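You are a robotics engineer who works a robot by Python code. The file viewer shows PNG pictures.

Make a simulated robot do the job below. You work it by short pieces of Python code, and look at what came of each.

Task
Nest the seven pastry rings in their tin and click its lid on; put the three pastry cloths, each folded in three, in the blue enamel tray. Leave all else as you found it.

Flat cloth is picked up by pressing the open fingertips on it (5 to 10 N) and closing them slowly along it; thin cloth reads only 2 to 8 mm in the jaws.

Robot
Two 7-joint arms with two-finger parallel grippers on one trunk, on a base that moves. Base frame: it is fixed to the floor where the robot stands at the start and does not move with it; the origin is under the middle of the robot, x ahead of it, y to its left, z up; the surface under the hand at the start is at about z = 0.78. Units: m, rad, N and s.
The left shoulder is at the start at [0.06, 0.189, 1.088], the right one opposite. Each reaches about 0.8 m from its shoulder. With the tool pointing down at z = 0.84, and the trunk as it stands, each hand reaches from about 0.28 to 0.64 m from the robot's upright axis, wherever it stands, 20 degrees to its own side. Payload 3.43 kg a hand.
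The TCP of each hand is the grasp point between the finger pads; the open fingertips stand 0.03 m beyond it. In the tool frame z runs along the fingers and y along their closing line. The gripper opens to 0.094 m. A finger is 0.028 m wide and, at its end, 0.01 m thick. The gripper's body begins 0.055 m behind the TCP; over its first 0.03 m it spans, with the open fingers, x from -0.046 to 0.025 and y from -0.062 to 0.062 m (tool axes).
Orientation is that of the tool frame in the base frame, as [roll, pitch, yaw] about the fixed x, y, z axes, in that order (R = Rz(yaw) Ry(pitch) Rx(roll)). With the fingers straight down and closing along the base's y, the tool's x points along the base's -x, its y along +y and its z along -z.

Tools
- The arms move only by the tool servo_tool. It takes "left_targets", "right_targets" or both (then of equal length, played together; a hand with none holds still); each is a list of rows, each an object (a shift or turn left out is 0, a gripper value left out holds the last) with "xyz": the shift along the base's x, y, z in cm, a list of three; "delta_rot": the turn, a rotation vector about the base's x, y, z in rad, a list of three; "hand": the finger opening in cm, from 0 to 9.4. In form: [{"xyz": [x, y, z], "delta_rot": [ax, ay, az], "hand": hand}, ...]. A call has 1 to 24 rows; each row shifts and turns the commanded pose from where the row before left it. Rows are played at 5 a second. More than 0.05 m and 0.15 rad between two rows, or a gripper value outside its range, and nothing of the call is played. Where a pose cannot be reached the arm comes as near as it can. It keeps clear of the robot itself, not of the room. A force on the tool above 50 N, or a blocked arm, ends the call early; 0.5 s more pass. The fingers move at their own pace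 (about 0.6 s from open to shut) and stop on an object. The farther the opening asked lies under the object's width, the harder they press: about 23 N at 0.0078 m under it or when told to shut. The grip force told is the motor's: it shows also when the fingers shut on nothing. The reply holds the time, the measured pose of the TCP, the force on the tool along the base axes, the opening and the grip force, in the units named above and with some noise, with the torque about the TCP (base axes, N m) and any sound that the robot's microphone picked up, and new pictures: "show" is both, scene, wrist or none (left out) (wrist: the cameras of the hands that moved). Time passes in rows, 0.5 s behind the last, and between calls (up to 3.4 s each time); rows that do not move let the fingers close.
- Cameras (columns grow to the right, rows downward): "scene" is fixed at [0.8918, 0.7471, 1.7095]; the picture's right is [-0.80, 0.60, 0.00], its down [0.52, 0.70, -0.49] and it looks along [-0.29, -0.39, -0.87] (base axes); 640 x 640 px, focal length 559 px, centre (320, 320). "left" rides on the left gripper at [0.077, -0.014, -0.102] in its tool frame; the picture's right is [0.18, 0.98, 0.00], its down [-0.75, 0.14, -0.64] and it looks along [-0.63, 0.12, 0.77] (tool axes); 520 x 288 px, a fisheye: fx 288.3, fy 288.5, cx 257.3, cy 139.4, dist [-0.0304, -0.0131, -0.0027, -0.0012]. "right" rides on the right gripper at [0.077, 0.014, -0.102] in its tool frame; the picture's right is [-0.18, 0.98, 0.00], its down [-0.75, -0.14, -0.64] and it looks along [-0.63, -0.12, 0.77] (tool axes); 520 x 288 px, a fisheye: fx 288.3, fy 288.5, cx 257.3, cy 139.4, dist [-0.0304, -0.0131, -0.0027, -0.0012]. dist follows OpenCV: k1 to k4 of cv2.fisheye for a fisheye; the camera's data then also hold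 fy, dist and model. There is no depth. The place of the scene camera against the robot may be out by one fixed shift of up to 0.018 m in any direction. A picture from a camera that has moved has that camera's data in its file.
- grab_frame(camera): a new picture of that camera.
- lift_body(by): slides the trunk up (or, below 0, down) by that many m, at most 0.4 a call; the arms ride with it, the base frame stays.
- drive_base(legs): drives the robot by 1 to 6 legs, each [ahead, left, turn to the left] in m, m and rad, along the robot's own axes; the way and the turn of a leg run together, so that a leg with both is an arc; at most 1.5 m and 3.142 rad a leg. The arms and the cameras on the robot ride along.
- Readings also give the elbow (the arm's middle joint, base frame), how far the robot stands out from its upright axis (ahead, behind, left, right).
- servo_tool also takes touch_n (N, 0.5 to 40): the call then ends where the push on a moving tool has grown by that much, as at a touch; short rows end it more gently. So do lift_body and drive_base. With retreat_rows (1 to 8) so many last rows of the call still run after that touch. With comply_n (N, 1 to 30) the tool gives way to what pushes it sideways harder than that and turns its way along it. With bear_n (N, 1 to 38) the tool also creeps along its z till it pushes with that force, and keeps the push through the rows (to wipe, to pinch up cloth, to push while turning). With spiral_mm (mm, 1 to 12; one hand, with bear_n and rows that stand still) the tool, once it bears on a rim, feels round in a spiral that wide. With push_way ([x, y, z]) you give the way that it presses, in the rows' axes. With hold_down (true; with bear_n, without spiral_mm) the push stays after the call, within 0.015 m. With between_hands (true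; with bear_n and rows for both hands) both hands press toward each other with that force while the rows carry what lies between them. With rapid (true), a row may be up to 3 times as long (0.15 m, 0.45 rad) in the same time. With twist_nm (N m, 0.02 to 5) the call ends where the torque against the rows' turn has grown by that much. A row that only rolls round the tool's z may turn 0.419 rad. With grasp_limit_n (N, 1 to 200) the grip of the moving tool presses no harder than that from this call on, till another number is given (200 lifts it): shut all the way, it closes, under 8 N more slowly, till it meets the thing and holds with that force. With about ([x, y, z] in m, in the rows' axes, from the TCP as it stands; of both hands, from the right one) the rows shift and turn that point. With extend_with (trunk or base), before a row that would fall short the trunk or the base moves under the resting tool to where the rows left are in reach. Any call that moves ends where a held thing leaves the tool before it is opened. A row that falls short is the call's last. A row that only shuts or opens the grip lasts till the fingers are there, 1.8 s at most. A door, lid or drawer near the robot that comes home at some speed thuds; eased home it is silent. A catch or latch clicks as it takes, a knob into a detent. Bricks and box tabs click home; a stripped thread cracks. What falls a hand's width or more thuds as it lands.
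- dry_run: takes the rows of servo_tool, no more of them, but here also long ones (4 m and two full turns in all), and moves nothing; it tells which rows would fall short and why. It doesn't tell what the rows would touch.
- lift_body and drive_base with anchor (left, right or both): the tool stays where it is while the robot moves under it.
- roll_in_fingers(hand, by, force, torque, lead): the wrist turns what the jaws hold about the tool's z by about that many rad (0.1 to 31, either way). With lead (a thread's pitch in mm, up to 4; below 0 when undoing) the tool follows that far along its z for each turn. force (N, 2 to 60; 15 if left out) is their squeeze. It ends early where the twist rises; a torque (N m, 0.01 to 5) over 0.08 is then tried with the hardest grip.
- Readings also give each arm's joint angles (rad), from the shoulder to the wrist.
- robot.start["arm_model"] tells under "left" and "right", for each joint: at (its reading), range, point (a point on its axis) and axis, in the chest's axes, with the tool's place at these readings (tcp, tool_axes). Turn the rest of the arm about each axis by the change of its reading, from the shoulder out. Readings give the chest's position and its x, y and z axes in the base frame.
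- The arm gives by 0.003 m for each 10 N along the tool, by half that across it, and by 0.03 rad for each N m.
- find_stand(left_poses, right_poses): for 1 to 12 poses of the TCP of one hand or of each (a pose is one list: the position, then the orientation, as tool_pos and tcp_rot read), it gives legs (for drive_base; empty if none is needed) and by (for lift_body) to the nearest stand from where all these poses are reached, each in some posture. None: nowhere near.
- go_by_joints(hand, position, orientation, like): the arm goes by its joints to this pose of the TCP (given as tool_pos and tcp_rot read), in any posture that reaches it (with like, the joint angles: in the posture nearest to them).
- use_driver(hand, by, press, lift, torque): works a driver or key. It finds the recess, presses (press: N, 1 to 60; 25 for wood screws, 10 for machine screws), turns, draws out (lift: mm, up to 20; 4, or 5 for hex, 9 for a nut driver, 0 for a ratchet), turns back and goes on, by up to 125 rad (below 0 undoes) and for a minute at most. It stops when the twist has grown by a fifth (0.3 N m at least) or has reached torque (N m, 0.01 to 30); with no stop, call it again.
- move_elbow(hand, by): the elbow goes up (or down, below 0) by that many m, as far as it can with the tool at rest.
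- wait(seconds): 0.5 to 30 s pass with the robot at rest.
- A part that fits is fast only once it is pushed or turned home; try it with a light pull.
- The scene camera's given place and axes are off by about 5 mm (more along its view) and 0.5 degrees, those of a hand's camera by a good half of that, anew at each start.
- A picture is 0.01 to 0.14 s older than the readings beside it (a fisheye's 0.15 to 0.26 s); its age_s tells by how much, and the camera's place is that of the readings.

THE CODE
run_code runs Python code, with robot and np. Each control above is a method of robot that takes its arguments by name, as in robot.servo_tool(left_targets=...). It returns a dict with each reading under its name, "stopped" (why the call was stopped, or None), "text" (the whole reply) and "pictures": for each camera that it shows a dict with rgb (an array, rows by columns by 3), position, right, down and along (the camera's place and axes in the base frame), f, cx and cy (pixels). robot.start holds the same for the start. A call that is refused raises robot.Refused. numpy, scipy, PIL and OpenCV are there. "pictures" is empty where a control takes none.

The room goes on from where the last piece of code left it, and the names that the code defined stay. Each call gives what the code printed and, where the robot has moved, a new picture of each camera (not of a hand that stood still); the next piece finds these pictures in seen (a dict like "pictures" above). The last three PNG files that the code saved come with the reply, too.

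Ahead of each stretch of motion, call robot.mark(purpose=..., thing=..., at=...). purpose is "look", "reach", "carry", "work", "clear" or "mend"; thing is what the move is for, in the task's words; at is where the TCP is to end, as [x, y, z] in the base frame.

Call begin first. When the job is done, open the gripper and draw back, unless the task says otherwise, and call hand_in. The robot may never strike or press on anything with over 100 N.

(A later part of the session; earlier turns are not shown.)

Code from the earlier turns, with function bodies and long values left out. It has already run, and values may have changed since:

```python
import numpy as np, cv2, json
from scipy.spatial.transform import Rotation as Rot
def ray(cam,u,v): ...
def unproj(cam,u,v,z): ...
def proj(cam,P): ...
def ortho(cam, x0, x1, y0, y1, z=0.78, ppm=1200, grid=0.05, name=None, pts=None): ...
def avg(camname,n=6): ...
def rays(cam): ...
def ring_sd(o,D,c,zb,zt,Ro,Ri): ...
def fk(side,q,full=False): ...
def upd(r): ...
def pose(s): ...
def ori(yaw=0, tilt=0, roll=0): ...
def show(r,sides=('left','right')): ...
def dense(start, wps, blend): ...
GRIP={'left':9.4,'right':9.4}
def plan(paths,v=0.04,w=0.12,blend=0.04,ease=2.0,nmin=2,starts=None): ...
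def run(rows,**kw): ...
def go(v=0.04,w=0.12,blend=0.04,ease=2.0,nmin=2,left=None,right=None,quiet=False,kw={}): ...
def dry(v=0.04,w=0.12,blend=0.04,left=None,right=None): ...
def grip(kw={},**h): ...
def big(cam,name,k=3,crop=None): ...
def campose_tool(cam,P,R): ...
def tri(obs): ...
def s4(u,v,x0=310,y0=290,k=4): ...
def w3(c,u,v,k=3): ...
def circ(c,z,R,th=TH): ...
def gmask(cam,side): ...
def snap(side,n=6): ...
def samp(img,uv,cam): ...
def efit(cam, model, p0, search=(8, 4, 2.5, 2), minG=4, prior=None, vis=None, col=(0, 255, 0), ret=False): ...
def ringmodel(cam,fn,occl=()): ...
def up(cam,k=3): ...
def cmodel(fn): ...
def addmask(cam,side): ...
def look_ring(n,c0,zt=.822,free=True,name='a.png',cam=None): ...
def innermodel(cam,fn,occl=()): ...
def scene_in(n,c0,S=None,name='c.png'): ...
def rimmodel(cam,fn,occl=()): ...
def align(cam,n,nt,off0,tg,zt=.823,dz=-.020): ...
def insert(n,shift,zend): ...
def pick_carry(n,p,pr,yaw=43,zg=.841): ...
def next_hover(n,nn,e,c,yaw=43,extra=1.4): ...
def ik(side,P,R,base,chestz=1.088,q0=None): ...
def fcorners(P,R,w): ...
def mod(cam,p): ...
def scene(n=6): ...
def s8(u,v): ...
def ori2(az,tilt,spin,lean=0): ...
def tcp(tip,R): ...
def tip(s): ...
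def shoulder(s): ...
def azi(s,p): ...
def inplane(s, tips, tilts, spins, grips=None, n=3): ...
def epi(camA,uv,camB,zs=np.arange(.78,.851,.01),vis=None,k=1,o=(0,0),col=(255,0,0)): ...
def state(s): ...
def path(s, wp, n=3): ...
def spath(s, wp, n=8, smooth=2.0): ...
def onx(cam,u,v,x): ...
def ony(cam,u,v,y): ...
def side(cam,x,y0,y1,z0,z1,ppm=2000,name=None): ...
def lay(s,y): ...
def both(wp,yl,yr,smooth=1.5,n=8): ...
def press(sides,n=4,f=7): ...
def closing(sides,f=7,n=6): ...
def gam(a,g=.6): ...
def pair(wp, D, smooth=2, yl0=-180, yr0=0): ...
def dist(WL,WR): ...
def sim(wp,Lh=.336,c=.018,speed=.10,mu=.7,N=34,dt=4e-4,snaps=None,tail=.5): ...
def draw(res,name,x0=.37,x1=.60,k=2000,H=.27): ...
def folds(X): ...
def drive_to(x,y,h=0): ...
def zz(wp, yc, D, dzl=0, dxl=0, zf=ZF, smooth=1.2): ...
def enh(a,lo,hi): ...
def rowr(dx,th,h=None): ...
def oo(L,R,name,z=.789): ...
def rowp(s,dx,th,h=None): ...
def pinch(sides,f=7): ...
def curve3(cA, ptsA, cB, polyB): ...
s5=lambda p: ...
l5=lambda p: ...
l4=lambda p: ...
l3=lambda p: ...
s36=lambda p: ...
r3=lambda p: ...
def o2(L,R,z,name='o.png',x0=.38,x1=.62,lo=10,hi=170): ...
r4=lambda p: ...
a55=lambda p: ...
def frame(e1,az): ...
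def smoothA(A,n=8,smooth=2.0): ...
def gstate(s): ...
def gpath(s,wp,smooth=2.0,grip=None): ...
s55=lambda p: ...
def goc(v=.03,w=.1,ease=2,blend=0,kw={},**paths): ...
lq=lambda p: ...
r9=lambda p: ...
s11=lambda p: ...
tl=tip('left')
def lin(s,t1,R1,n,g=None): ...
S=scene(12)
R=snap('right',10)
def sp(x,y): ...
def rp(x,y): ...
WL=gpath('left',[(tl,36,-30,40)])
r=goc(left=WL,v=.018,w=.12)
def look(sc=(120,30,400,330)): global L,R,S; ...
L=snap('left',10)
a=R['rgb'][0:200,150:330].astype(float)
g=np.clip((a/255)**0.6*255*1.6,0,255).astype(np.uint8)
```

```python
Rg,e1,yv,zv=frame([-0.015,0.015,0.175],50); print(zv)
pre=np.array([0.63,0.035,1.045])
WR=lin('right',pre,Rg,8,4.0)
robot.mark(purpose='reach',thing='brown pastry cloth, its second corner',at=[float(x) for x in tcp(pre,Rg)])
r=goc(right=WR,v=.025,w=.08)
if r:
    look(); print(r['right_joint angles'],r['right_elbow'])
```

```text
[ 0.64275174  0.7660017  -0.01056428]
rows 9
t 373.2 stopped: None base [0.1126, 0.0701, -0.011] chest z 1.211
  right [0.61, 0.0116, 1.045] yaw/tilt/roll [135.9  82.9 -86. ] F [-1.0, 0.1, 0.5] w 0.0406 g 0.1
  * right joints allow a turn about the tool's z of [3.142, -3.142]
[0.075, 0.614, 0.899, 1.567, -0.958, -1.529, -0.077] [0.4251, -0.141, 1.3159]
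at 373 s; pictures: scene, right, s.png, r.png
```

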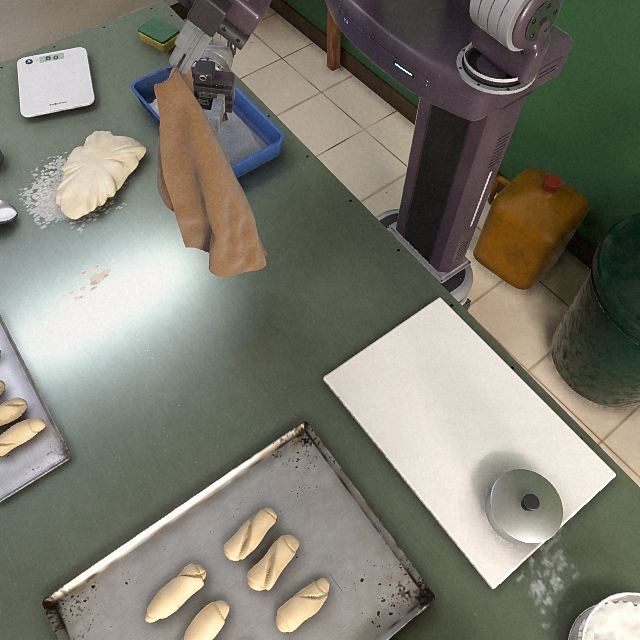

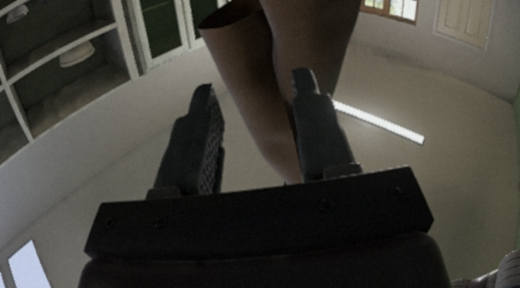

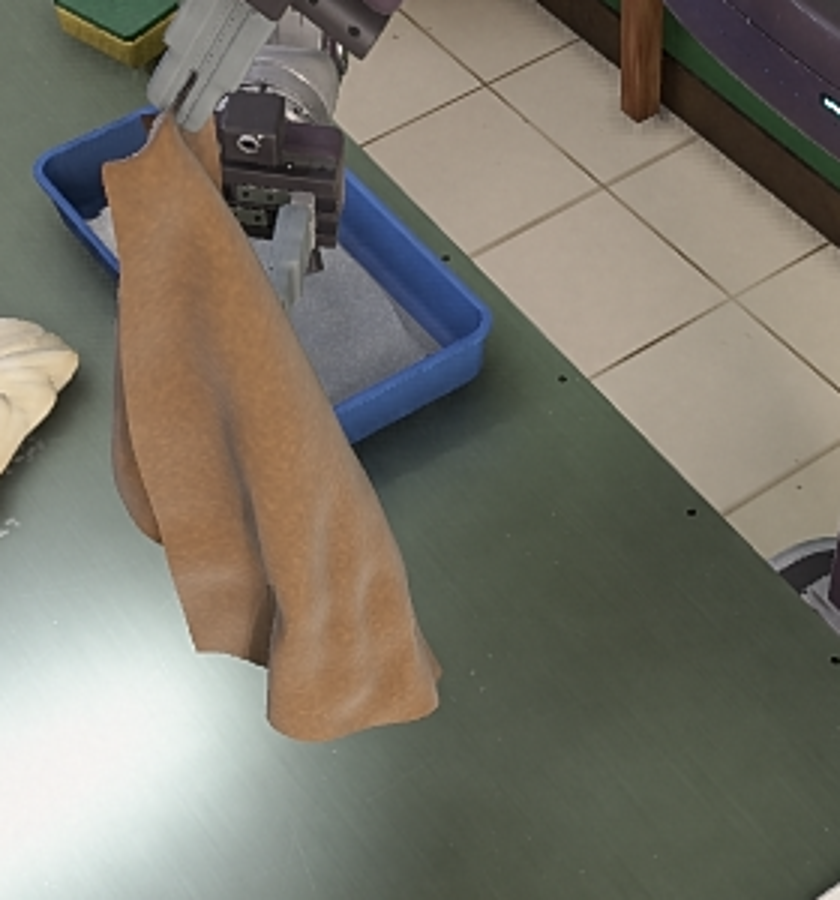

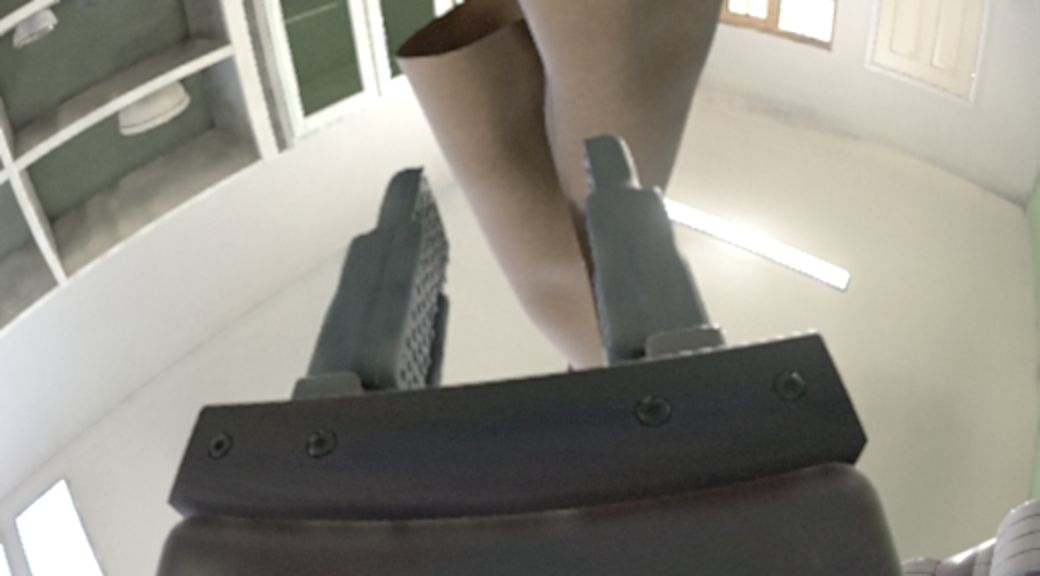

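```python
S=scene(8); R=snap('right',12); L=snap('left',12)
a=R['rgb'][0:190,170:380].astype(float)
g=np.clip((a/255)**0.55*255*1.6,0,255).astype(np.uint8)
big(g[::-1,::-1].copy(),'r.png',5)
a=L['rgb'][0:150,200:460].astype(float); g=np.clip((a/255)**0.6*255*1.3,0,255).astype(np.uint8); big(g,'l.png',4)
print(R['position'])
for u,v in [(199,28),(230,25),(250,15),(262,9),(230,2),(273,50)]:
    print((u,v),unproj(R,u,v,1.025).round(3),np.round(proj(L,unproj(R,u,v,1.025))))
```

```text
[ 0.5393 -0.0632  0.9674]
(199, 28) [0.704 0.06  1.025] [313. -17.]
(230, 25) [0.686 0.074 1.025] [329. -14.]
(250, 15) [0.692 0.102 1.025] [338.   7.]
(262, 9) [0.697 0.123 1.025] [343.  23.]
(230, 2) [0.747 0.135 1.025] [317.  47.]
(273, 50) [0.629 0.051 1.025] [355. -52.]
at 373 s; pictures: r.png, l.png
```

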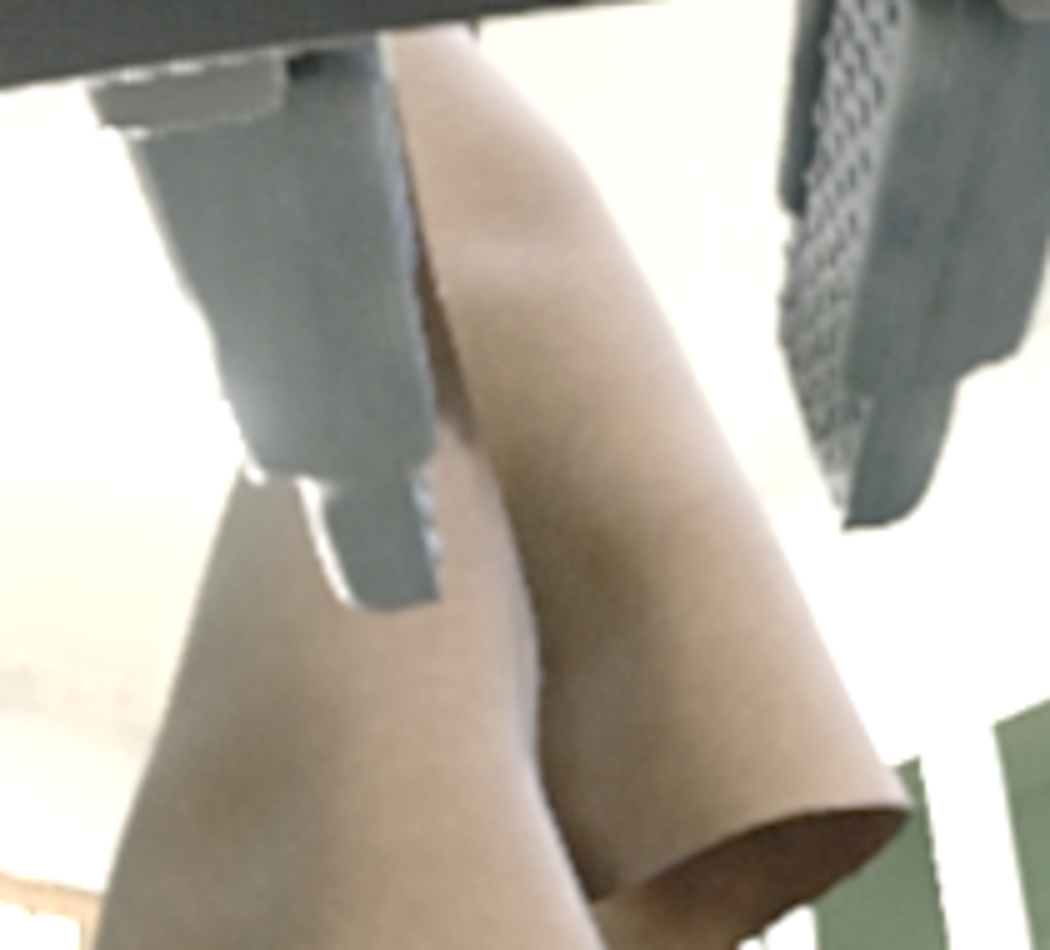

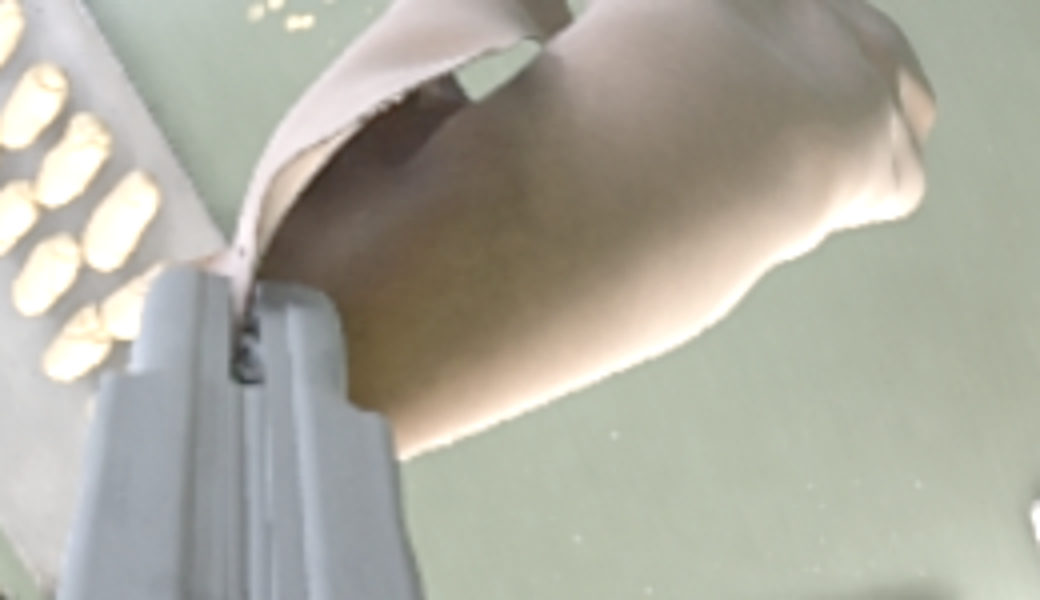

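```python
def rp2(x,y): return (380-x/5-.5,190-y/5-.5)
def lp(x,y): return (200+x/4-.4,y/4-.4)
eR=[rp2(392,45),rp2(405,140),rp2(425,230),rp2(450,320),rp2(470,410),rp2(480,450)]
eL=[lp(245,260),lp(258,200),lp(280,165),lp(320,140),lp(365,115),lp(410,88),lp(455,66),lp(495,48),lp(530,40),lp(545,48)]
E3=curve3(R,eR,L,eL)
print('hook silhouette'); curve3(R,[rp2(480,40),rp2(570,150),rp2(640,270),rp2(720,440)],L,[lp(235,245),lp(265,150),lp(300,100),lp(345,55),lp(395,0)])
print(pose('left')[1].as_matrix().round(2))
a=L['rgb'][0:110,230:380].astype(float); g=np.clip((a/255)**0.5*255*1.4,0,255).astype(np.uint8); big(g,'l.png',7)
```

```text
[0.647 0.114 1.194] [0.0, 0.0] t=5.65
[0.65  0.113 1.167] [0.0, 0.0] t=6.78
[0.655 0.111 1.145] [0.1, 0.1] t=7.37
[0.661 0.11  1.125] [0.0, 0.0] t=7.78
[0.665 0.111 1.108] [0.0, 0.0] t=8.37
[0.668 0.111 1.1  ] [0.0, 0.0] t=8.64
hook silhouette
[0.663 0.104 1.197] [0.0, 0.0] t=2.73
[0.699 0.118 1.196] [0.0, 0.0] t=0.22
[0.695 0.095 1.143] [0.0, 0.0] t=2.83
[0.698 0.082 1.098] [0.0, 0.0] t=3.96
[[-0.75 -0.51  0.42]
 [-0.66  0.64 -0.4 ]
 [-0.07 -0.58 -0.81]]
at 373 s; pictures: l.png
```

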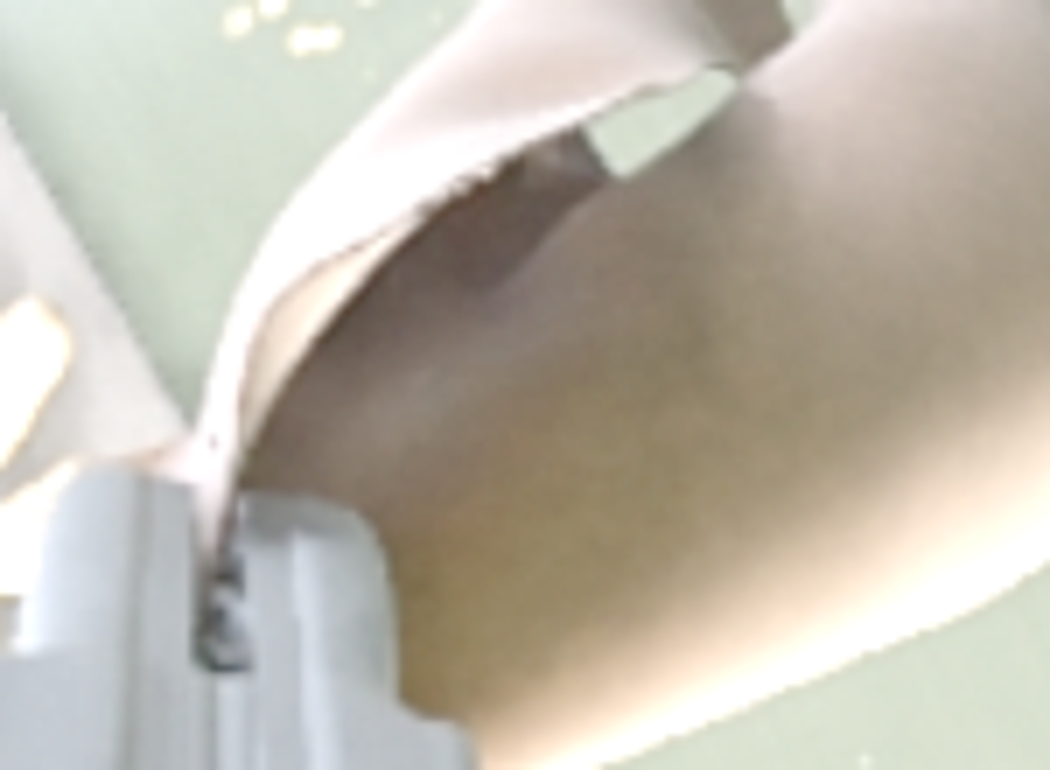

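```python
for u,v in [(300,42),(305,38),(315,28),(325,20),(320,50),(340,60)]:
    print((u,v),[unproj(L,u,v,z).round(3) for z in (1.2,1.165,1.12)])
def hframe(az,tilt,roll):
    # fingers along az at this tilt, camera underneath, the upper side leaning to the left by roll
    z=np.array([np.cos(np.radians(az))*np.sin(np.radians(tilt)),np.sin(np.radians(az))*np.sin(np.radians(tilt)),-np.cos(np.radians(tilt))])
    y0=np.array([-np.sin(np.radians(az)),np.cos(np.radians(az)),0]); up=np.cross(z,y0)
    e=up*np.cos(np.radians(roll))+y0*np.sin(np.radians(roll)); x=-e; y=np.cross(z,x)
    return Rot.from_matrix(np.stack([x,y,z],1))
def hstate(s):
    M=pose(s)[1].as_matrix(); z=M[:,2]; az=np.degrees(np.arctan2(z[1],z[0])); tilt=np.degrees(np.arccos(-z[2]))
    y0=np.array([-np.sin(np.radians(az)),np.cos(np.radians(az)),0]); up=np.cross(z,y0)
    return np.r_[tip(s),az,tilt,np.degrees(np.arctan2(-M[:,0]@y0,-M[:,0]@up)),GRIP[s]]
def hpath(s,wp,smooth=2.0):
    B=smoothA([hstate(s)]+[np.r_[w[0],w[1],w[2],w[3],w[4]] for w in wp],smooth=smooth); W=[]
    for b in B[1:]:
        Rk=hframe(*b[3:6]); W.append((tcp(b[:3],Rk),Rk,b[6]))
    return W
print(hstate('right'))
WR=hpath('right',[([0.615,0.06,1.12],30,87,9,3.2),([0.625,0.099,1.168],15,85,10,2.6)])
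robot.mark(purpose='reach',thing='brown pastry cloth, its short edge',at=[float(x) for x in WR[-1][0]])
r=goc(right=WR,v=.025,w=.08)
if r:
    look(); print(r['right_joint angles'],r['right_elbow'])
    a=L['rgb'][0:150,200:460].astype(float); g=np.clip((a/255)**0.6*255*1.3,0,255).astype(np.uint8); big(g,'l.png',4)
```

```text
(300, 42) [array([0.66 , 0.125, 1.2  ]), array([0.681, 0.124, 1.165]), array([0.709, 0.122, 1.12 ])]
(305, 38) [array([0.655, 0.125, 1.2  ]), array([0.675, 0.123, 1.165]), array([0.701, 0.121, 1.12 ])]
(315, 28) [array([0.645, 0.122, 1.2  ]), array([0.663, 0.12 , 1.165]), array([0.686, 0.117, 1.12 ])]
(325, 20) [array([0.635, 0.121, 1.2  ]), array([0.652, 0.119, 1.165]), array([0.673, 0.116, 1.12 ])]
(320, 50) [array([0.649, 0.136, 1.2  ]), array([0.669, 0.137, 1.165]), array([0.694, 0.138, 1.12 ])]
(340, 60) [array([0.64 , 0.148, 1.2  ]), array([0.657, 0.151, 1.165]), array([0.68 , 0.155, 1.12 ])]
[6.29333265e-01 3.45381612e-02 1.04474385e+00 4.98743750e+01
 8.95107754e+01 7.07620141e+00 4.00000000e+00]
rows 10
t 375.9 stopped: None base [0.1126, 0.0701, -0.011] chest z 1.2113
  right [0.5972, 0.0914, 1.1709] yaw/tilt/roll [ 77.1  79.  -61.7] F [-0.6, 0.3, 0.3] w 0.0276 g 0.0
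  * right joints allow a turn about the tool's z of [3.316, -2.618]
[-0.623, 0.127, 0.773, 1.962, 0.374, -1.22, -0.271] [0.3099, -0.0241, 1.4411]
at 376 s; pictures: scene, right, s.png, r.png, l.png
```

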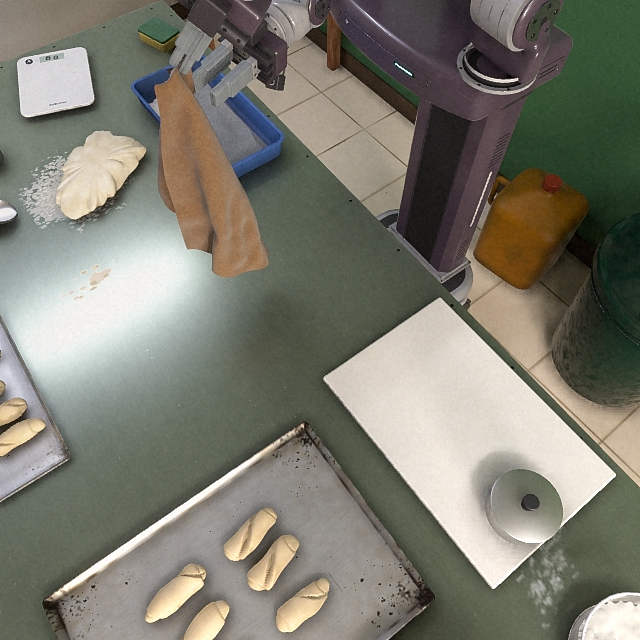

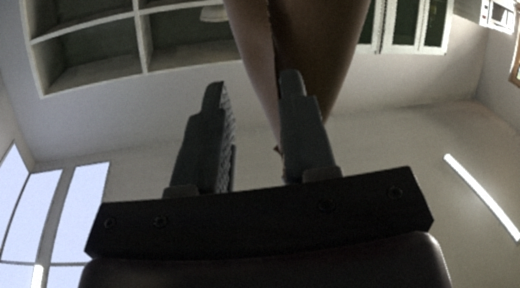

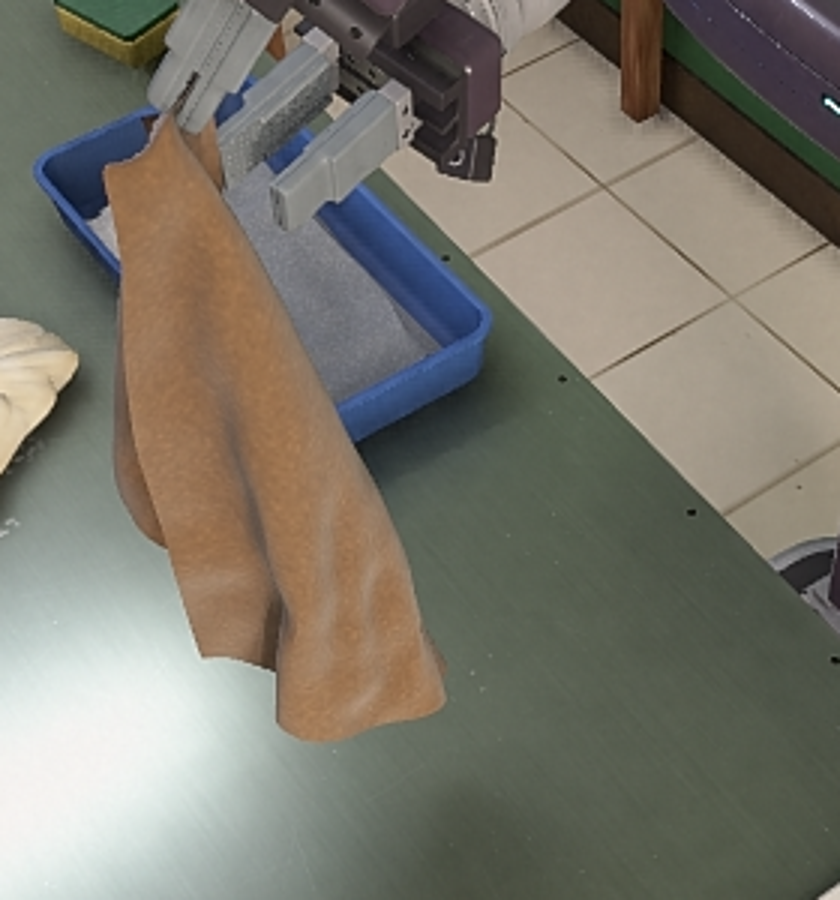

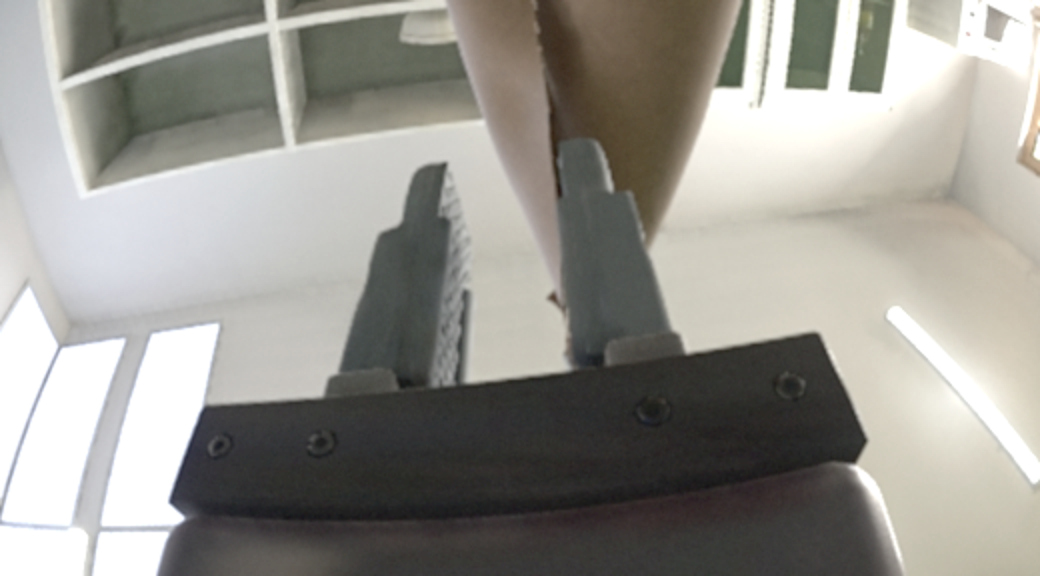

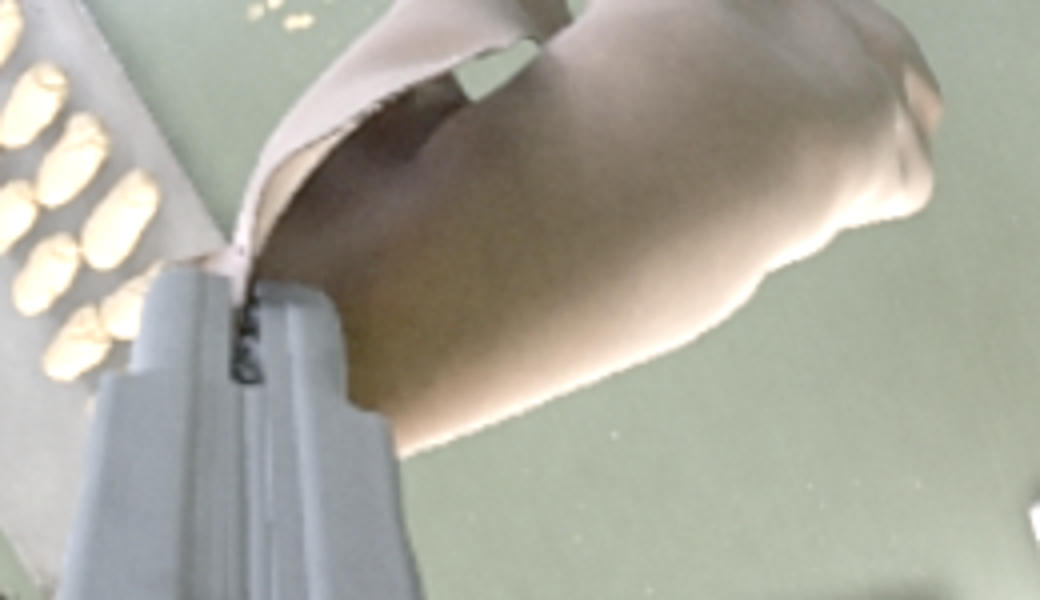

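```python
WR=hpath('right',[([0.640,0.1045,1.167],15,85,10,2.6),([0.657,0.1075,1.165],14,85,11,2.6),([0.672,0.106,1.163],13,85,12,1.9),([0.684,0.104,1.16],12,85,13,1.3)])
robot.mark(purpose='reach',thing='brown pastry cloth, its short edge',at=[float(x) for x in WR[-1][0]])
r=goc(right=WR,v=.009,w=.05)
def look2():
    look()
    a=L['rgb'][0:150,200:460].astype(float); g=np.clip((a/255)**0.6*255*1.3,0,255).astype(np.uint8); big(g,'l.png',4)
    a=R['rgb'][0:200,150:380].astype(float); g=np.clip((a/255)**0.55*255*1.5,0,255).astype(np.uint8); big(g[::-1,::-1].copy(),'r.png',4)
if r: look2()
```

```text
rows 9
t 378.0 stopped: None base [0.1126, 0.0702, -0.011] chest z 1.2113
  right [0.6546, 0.0983, 1.1625] yaw/tilt/roll [ 81.6  76.1 -69.1] F [-0.6, 0.2, 0.1] w 0.0109 g 0.0
  * right joints allow a turn about the tool's z of [3.316, -2.618]
at 380 s; pictures: scene, right, s.png, l.png, r.png
```

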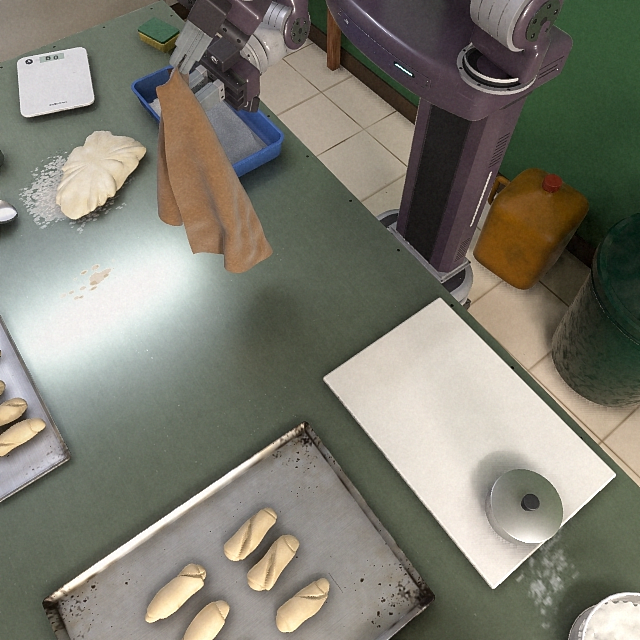

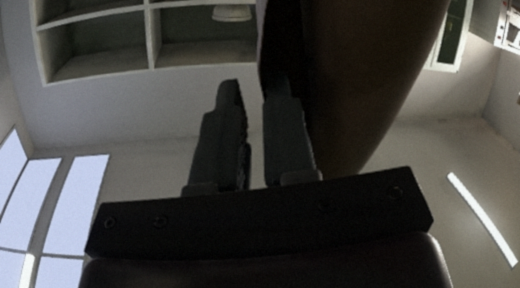

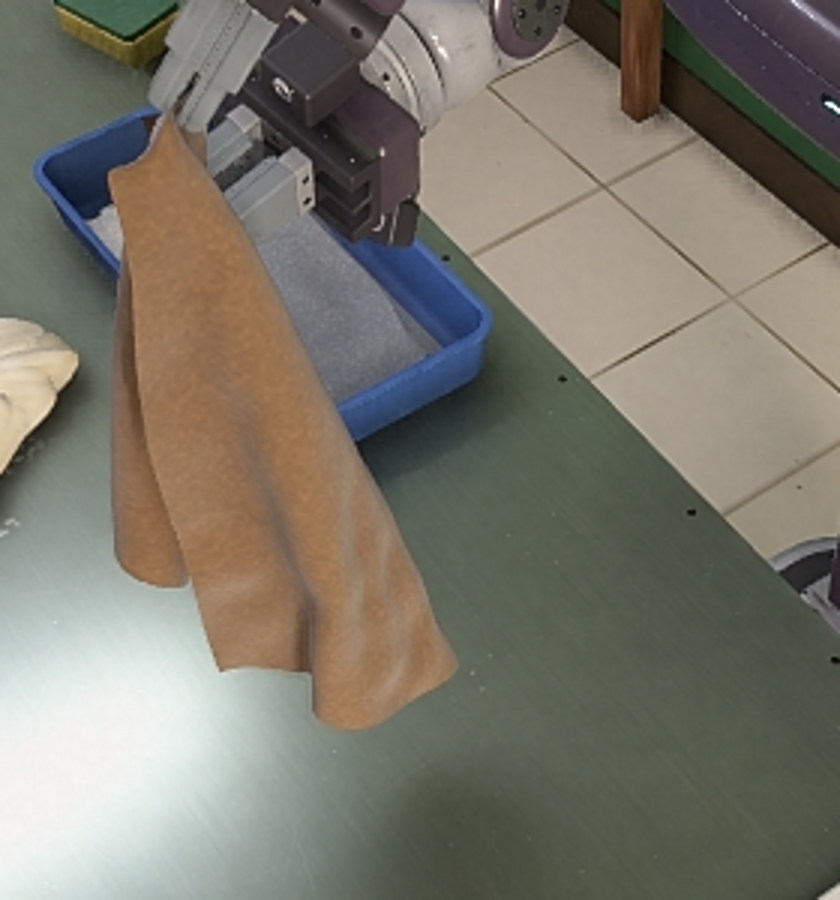

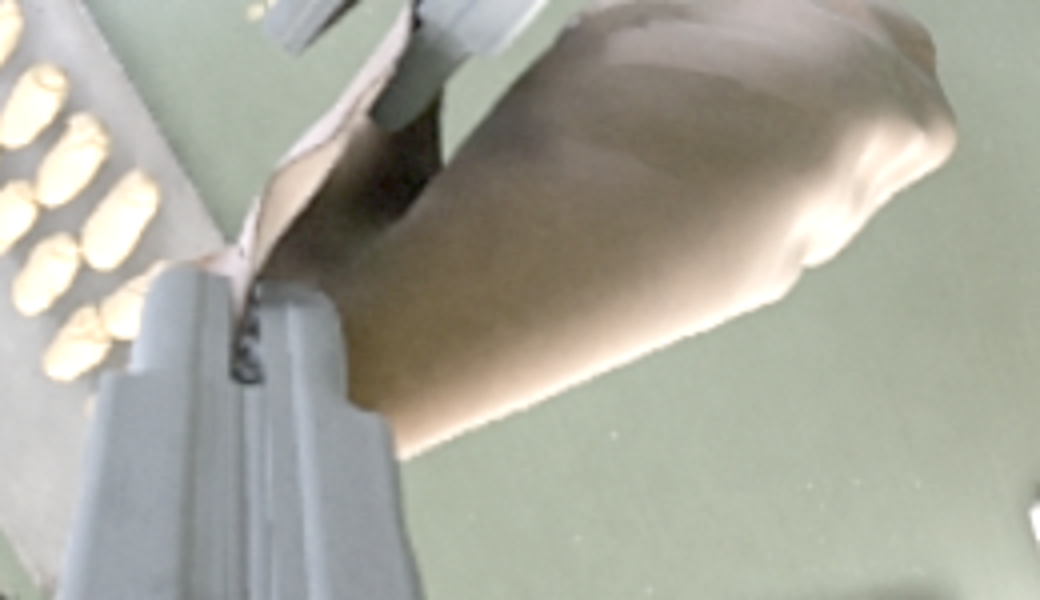

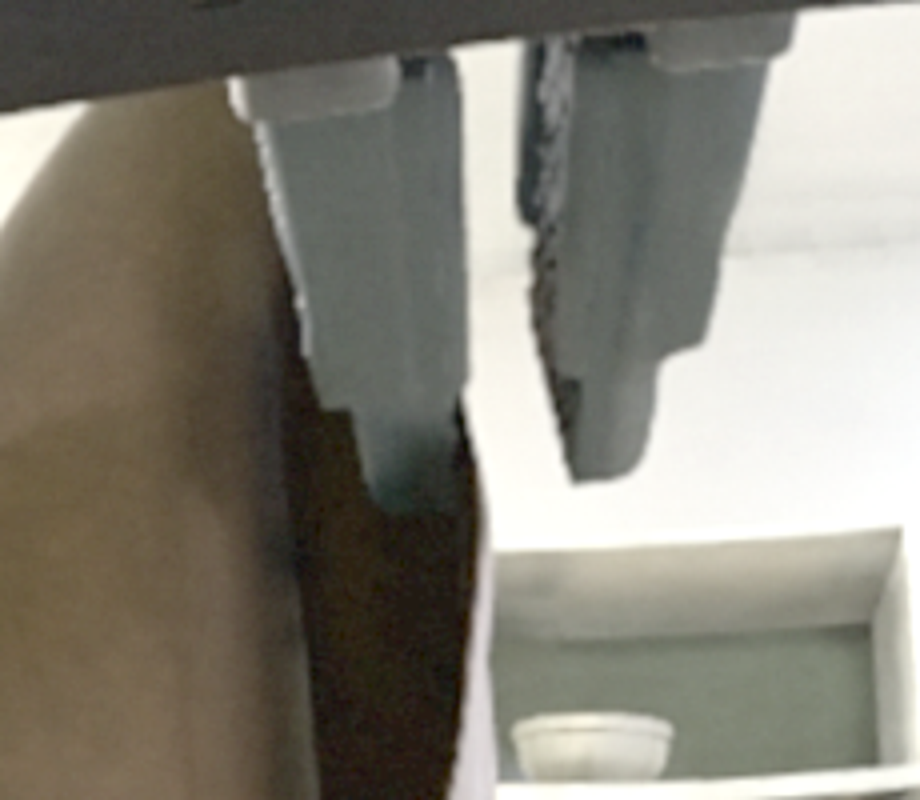

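```python
for u,v in [(158,215),(165,223),(175,225),(183,222)]: print(unproj(S,u,v,1.02).round(3))
P,Rr=pose('right'); M=Rr.as_matrix()
for u,v in [(264,96),(260,70),(262,40),(267,2)]:
    d_=ray(R,u,v); print((u,v),[(np.array(R['position'])+d_*(x-R['position'][0])/d_[0]).round(3) for x in (.665,.675,.685)],[np.round(proj(L,np.array(R['position'])+d_*(x-R['position'][0])/d_[0])) for x in (.665,.675,.685)])
print(tip('right'),np.round(proj(L,tip('right'))))
```

```text
[0.752 0.123 1.02 ]
[0.752 0.143 1.02 ]
[0.741 0.156 1.02 ]
[0.729 0.158 1.02 ]
(264, 96) [array([0.665, 0.104, 1.152]), array([0.675, 0.107, 1.157]), array([0.685, 0.109, 1.162])] [array([309.,   9.]), array([299.,  18.]), array([289.,  28.])]
(260, 70) [array([0.665, 0.101, 1.139]), array([0.675, 0.104, 1.143]), array([0.685, 0.106, 1.147])] [array([314.,   5.]), array([305.,  13.]), array([296.,  22.])]
(262, 40) [array([0.665, 0.102, 1.125]), array([0.675, 0.104, 1.128]), array([0.685, 0.107, 1.13 ])] [array([321.,   3.]), array([313.,  11.]), array([305.,  19.])]
(267, 2) [array([0.665, 0.103, 1.108]), array([0.675, 0.106, 1.109]), array([0.685, 0.108, 1.111])] [array([329.,   3.]), array([322.,  10.]), array([315.,  17.])]
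[0.68384424 0.10448001 1.15993452] [288.  22.]
at 380 s; pictures: none, as the robot has not moved
```

```python
WR=hpath('right',[([0.696,0.104,1.125],14,86,12,1.3),([0.704,0.103,1.09],17,87,10,1.3),([0.708,0.102,1.062],19,88,8,1.3)])
robot.mark(purpose='reach',thing='brown pastry cloth, its second corner',at=[float(x) for x in WR[-1][0]])
r=goc(right=WR,v=.011,w=.05)
if r: look2()
```

```text
rows 12
t 382.7 stopped: None base [0.1126, 0.0701, -0.011] chest z 1.2113
  right [0.6792, 0.0918, 1.0626] yaw/tilt/roll [ 96.3  81.6 -77.2] F [-0.7, 0.3, 0.6] w 0.0136 g 0.0
  * right joints allow a turn about the tool's z of [3.142, -2.793]
at 383 s; pictures: scene, right, s.png, l.png, r.png
```

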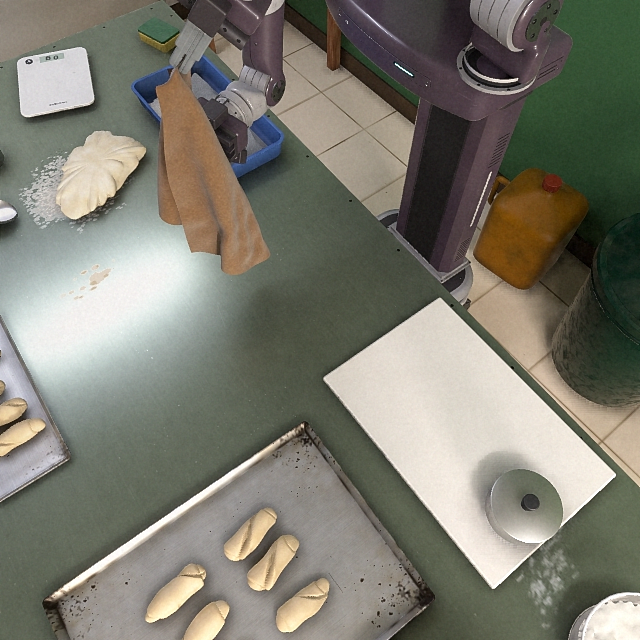

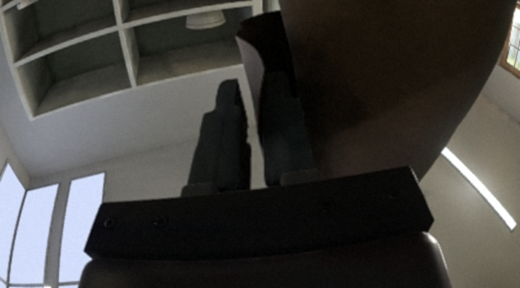

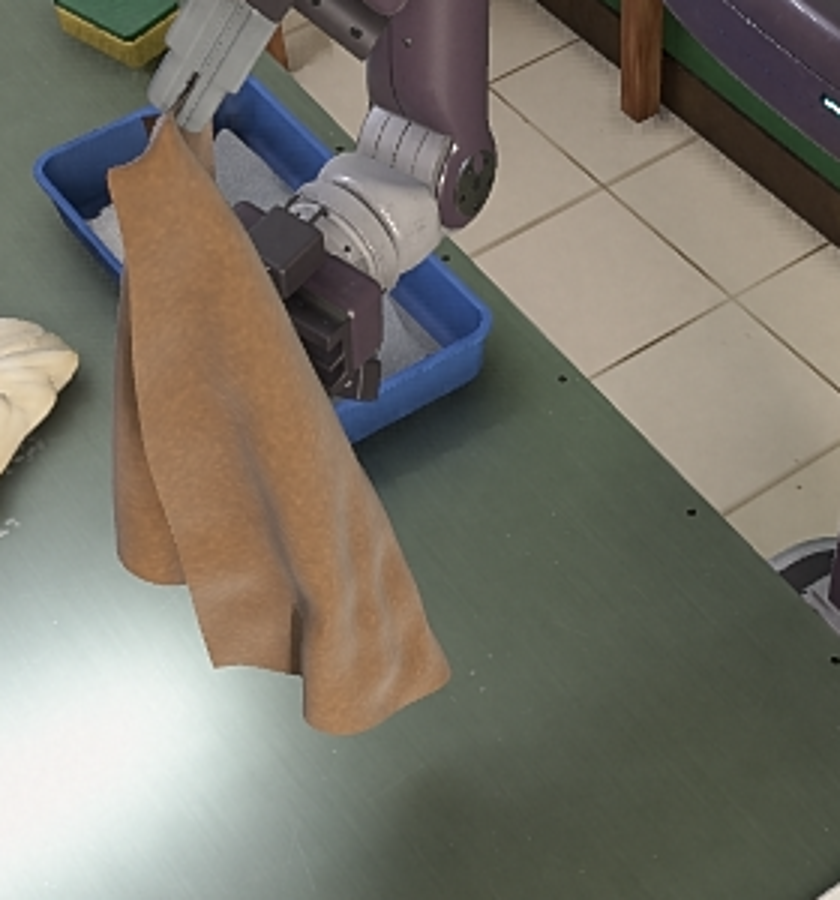

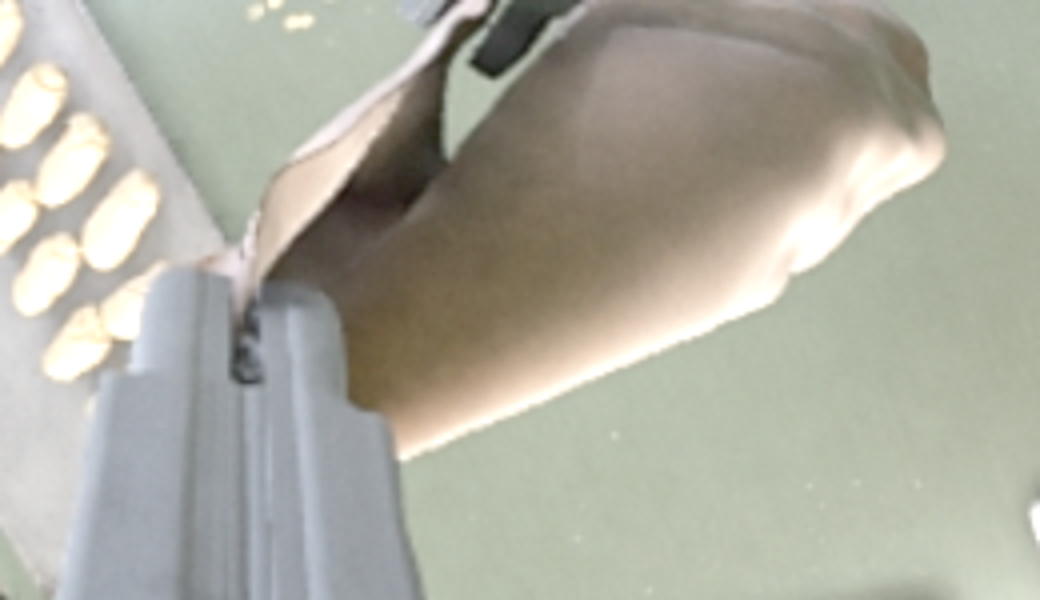

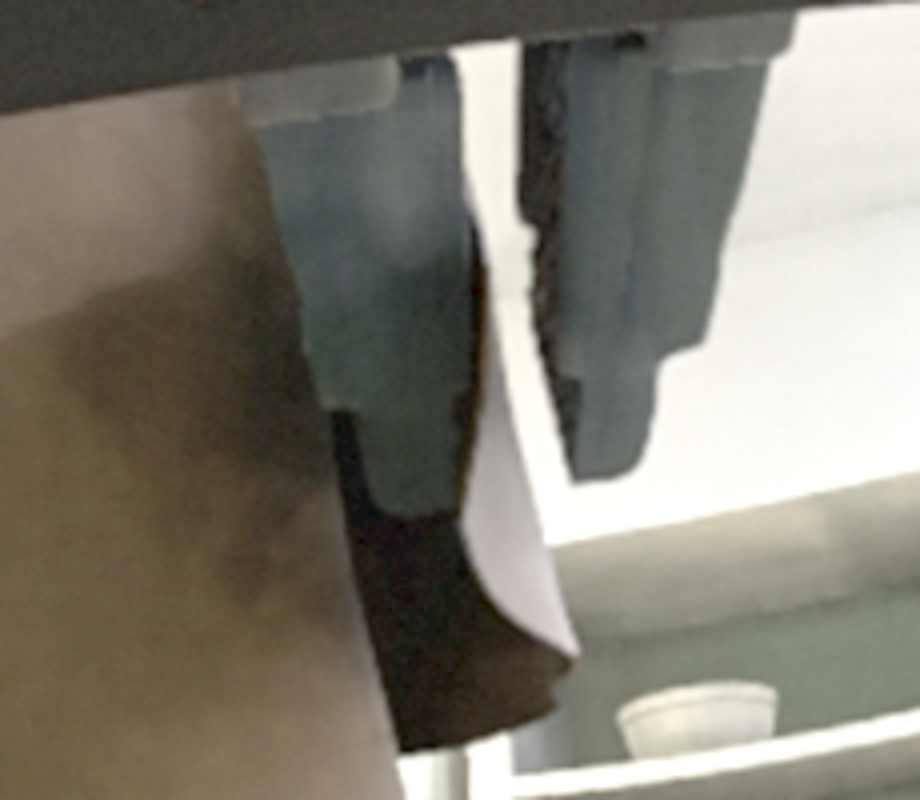

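```python
P,Rr=pose('right'); M=Rr.as_matrix(); c=np.array(R['position'])
d_=ray(R,264.5,69.5)
for s in np.arange(.07,.15,.01):
    X=c+d_*s; print(X.round(3),'tool',(M.T@(X-P)).round(3),'dist',np.linalg.norm(X-tl).round(3),np.round(proj(L,X)))
print('edge')
for u,v in [(260,105),(259,125),(261,145),(264,155)]:
    d_=ray(R,u,v)
    for s in (.10,.12,.14,.16):
        X=c+d_*s; print((u,v),X.round(3),(M.T@(X-P)).round(3),np.round(proj(L,X)))
print('bottom edge tip')
d_=ray(R,235,36)
for s in (.12,.14,.16,.18):
    X=c+d_*s; print(X.round(3),(M.T@(X-P)).round(3),np.linalg.norm(X-tl).round(3),np.round(proj(L,X)),np.round(proj(S,X)))
R1=R
a=L['rgb'][0:50,280:360].astype(float); g=np.clip((a/255)**0.8*255*1.2,0,255).astype(np.uint8); big(g,'l.png',12)
```

```text
[0.639 0.083 1.016] tool [ 0.047  0.011 -0.039] dist 0.248 [365. -27.]
[0.648 0.086 1.02 ] tool [ 0.043  0.011 -0.03 ] dist 0.243 [360. -21.]
[0.656 0.089 1.024] tool [ 0.038  0.01  -0.021] dist 0.237 [354. -16.]
[0.665 0.092 1.028] tool [ 0.034  0.01  -0.012] dist 0.233 [349. -11.]
[0.674 0.095 1.032] tool [ 0.03   0.009 -0.003] dist 0.228 [344.  -5.]
[0.682 0.098 1.036] tool [0.025 0.008 0.006] dist 0.224 [338.   0.]
[0.691 0.101 1.04 ] tool [0.021 0.008 0.015] dist 0.22 [333.   6.]
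[0.699 0.104 1.044] tool [0.017 0.007 0.024] dist 0.217 [327.  12.]
edge
(260, 105) [0.66  0.088 1.039] [ 0.024  0.006 -0.018] [348. -15.]
(260, 105) [0.676 0.093 1.049] [ 0.013  0.004 -0.002] [336.  -4.]
(260, 105) [0.693 0.099 1.06 ] [0.002 0.002 0.015] [324.   7.]
(260, 105) [0.709 0.104 1.07 ] [-0.008  0.001  0.032] [312.  18.]
(259, 125) [0.657 0.086 1.045] [ 0.018  0.005 -0.022] [348. -17.]
(259, 125) [0.672 0.091 1.056] [ 0.006  0.003 -0.006] [336.  -7.]
(259, 125) [0.688 0.096 1.068] [-0.005  0.     0.01 ] [323.   4.]
(259, 125) [0.704 0.101 1.079] [-0.017 -0.002  0.026] [311.  15.]
(261, 145) [0.653 0.085 1.05 ] [ 0.013  0.004 -0.027] [348. -20.]
(261, 145) [0.667 0.09  1.063] [-0.     0.002 -0.012] [337. -10.]
(261, 145) [0.682 0.095 1.075] [-0.013  0.     0.003] [324.   1.]
(261, 145) [0.697 0.1   1.088] [-0.026 -0.002  0.019] [311.  12.]
(264, 155) [0.65  0.085 1.053] [ 0.01   0.005 -0.029] [349. -21.]
(264, 155) [0.665 0.09  1.066] [-0.003  0.003 -0.014] [338. -11.]
(264, 155) [0.679 0.095 1.079] [-0.017  0.001  0.   ] [325.   0.]
(264, 155) [0.693 0.1   1.092] [-0.03  -0.001  0.015] [312.  11.]
bottom edge tip
[0.69  0.088 1.022] [ 0.041 -0.001  0.011] 0.24 [333.  -4.] [181. 183.]
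[0.709 0.093 1.028] [ 0.034 -0.004  0.03 ] 0.236 [322.   6.] [172. 187.]
[0.728 0.097 1.034] [ 0.028 -0.006  0.048] 0.234 [311.  17.] [162. 192.]
[0.746 0.102 1.04 ] [ 0.022 -0.009  0.067] 0.233 [300.  27.] [152. 196.]
at 383 s; pictures: l.png
```

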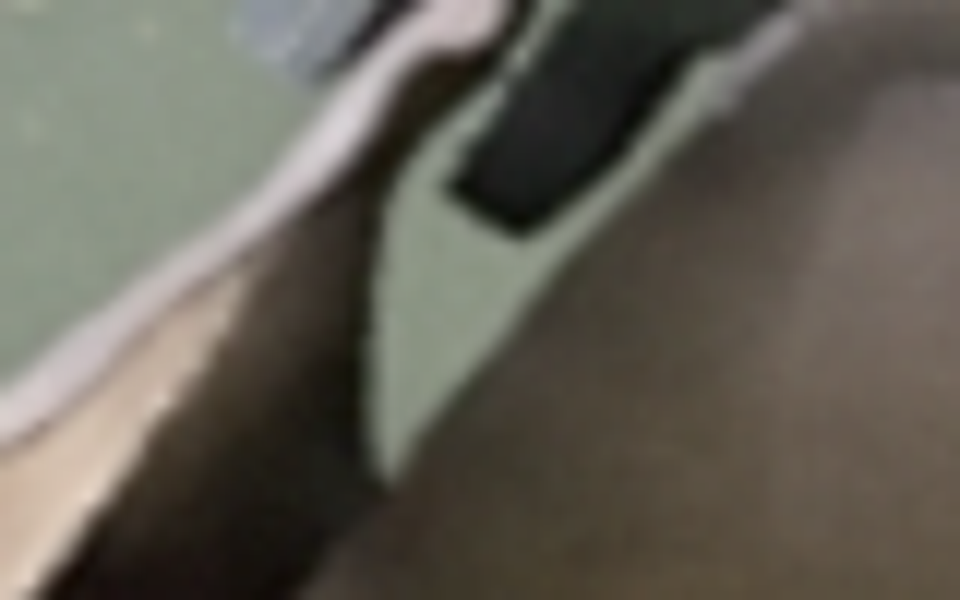

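```python
t0=tip('right'); t1=t0+M[:,2]*-0.022+M[:,0]*0.021+M[:,1]*0.002; print(t1)
WR=hpath('right',[(t1,19,88,8,1.3)])
r=goc(right=WR,v=.008,w=.05)
if r: look2()
```

```text
[0.68644773 0.09321222 1.04128156]
rows 6
t 384.3 stopped: None base [0.1126, 0.0702, -0.011] chest z 1.2113
  right [0.6576, 0.0837, 1.0426] yaw/tilt/roll [ 96.1  81.5 -77. ] F [-0.3, 0.4, 0.2] w 0.0136 g 0.2
  * right joints allow a turn about the tool's z of [3.142, -2.793]
at 384 s; pictures: scene, right, s.png, l.png, r.png
```

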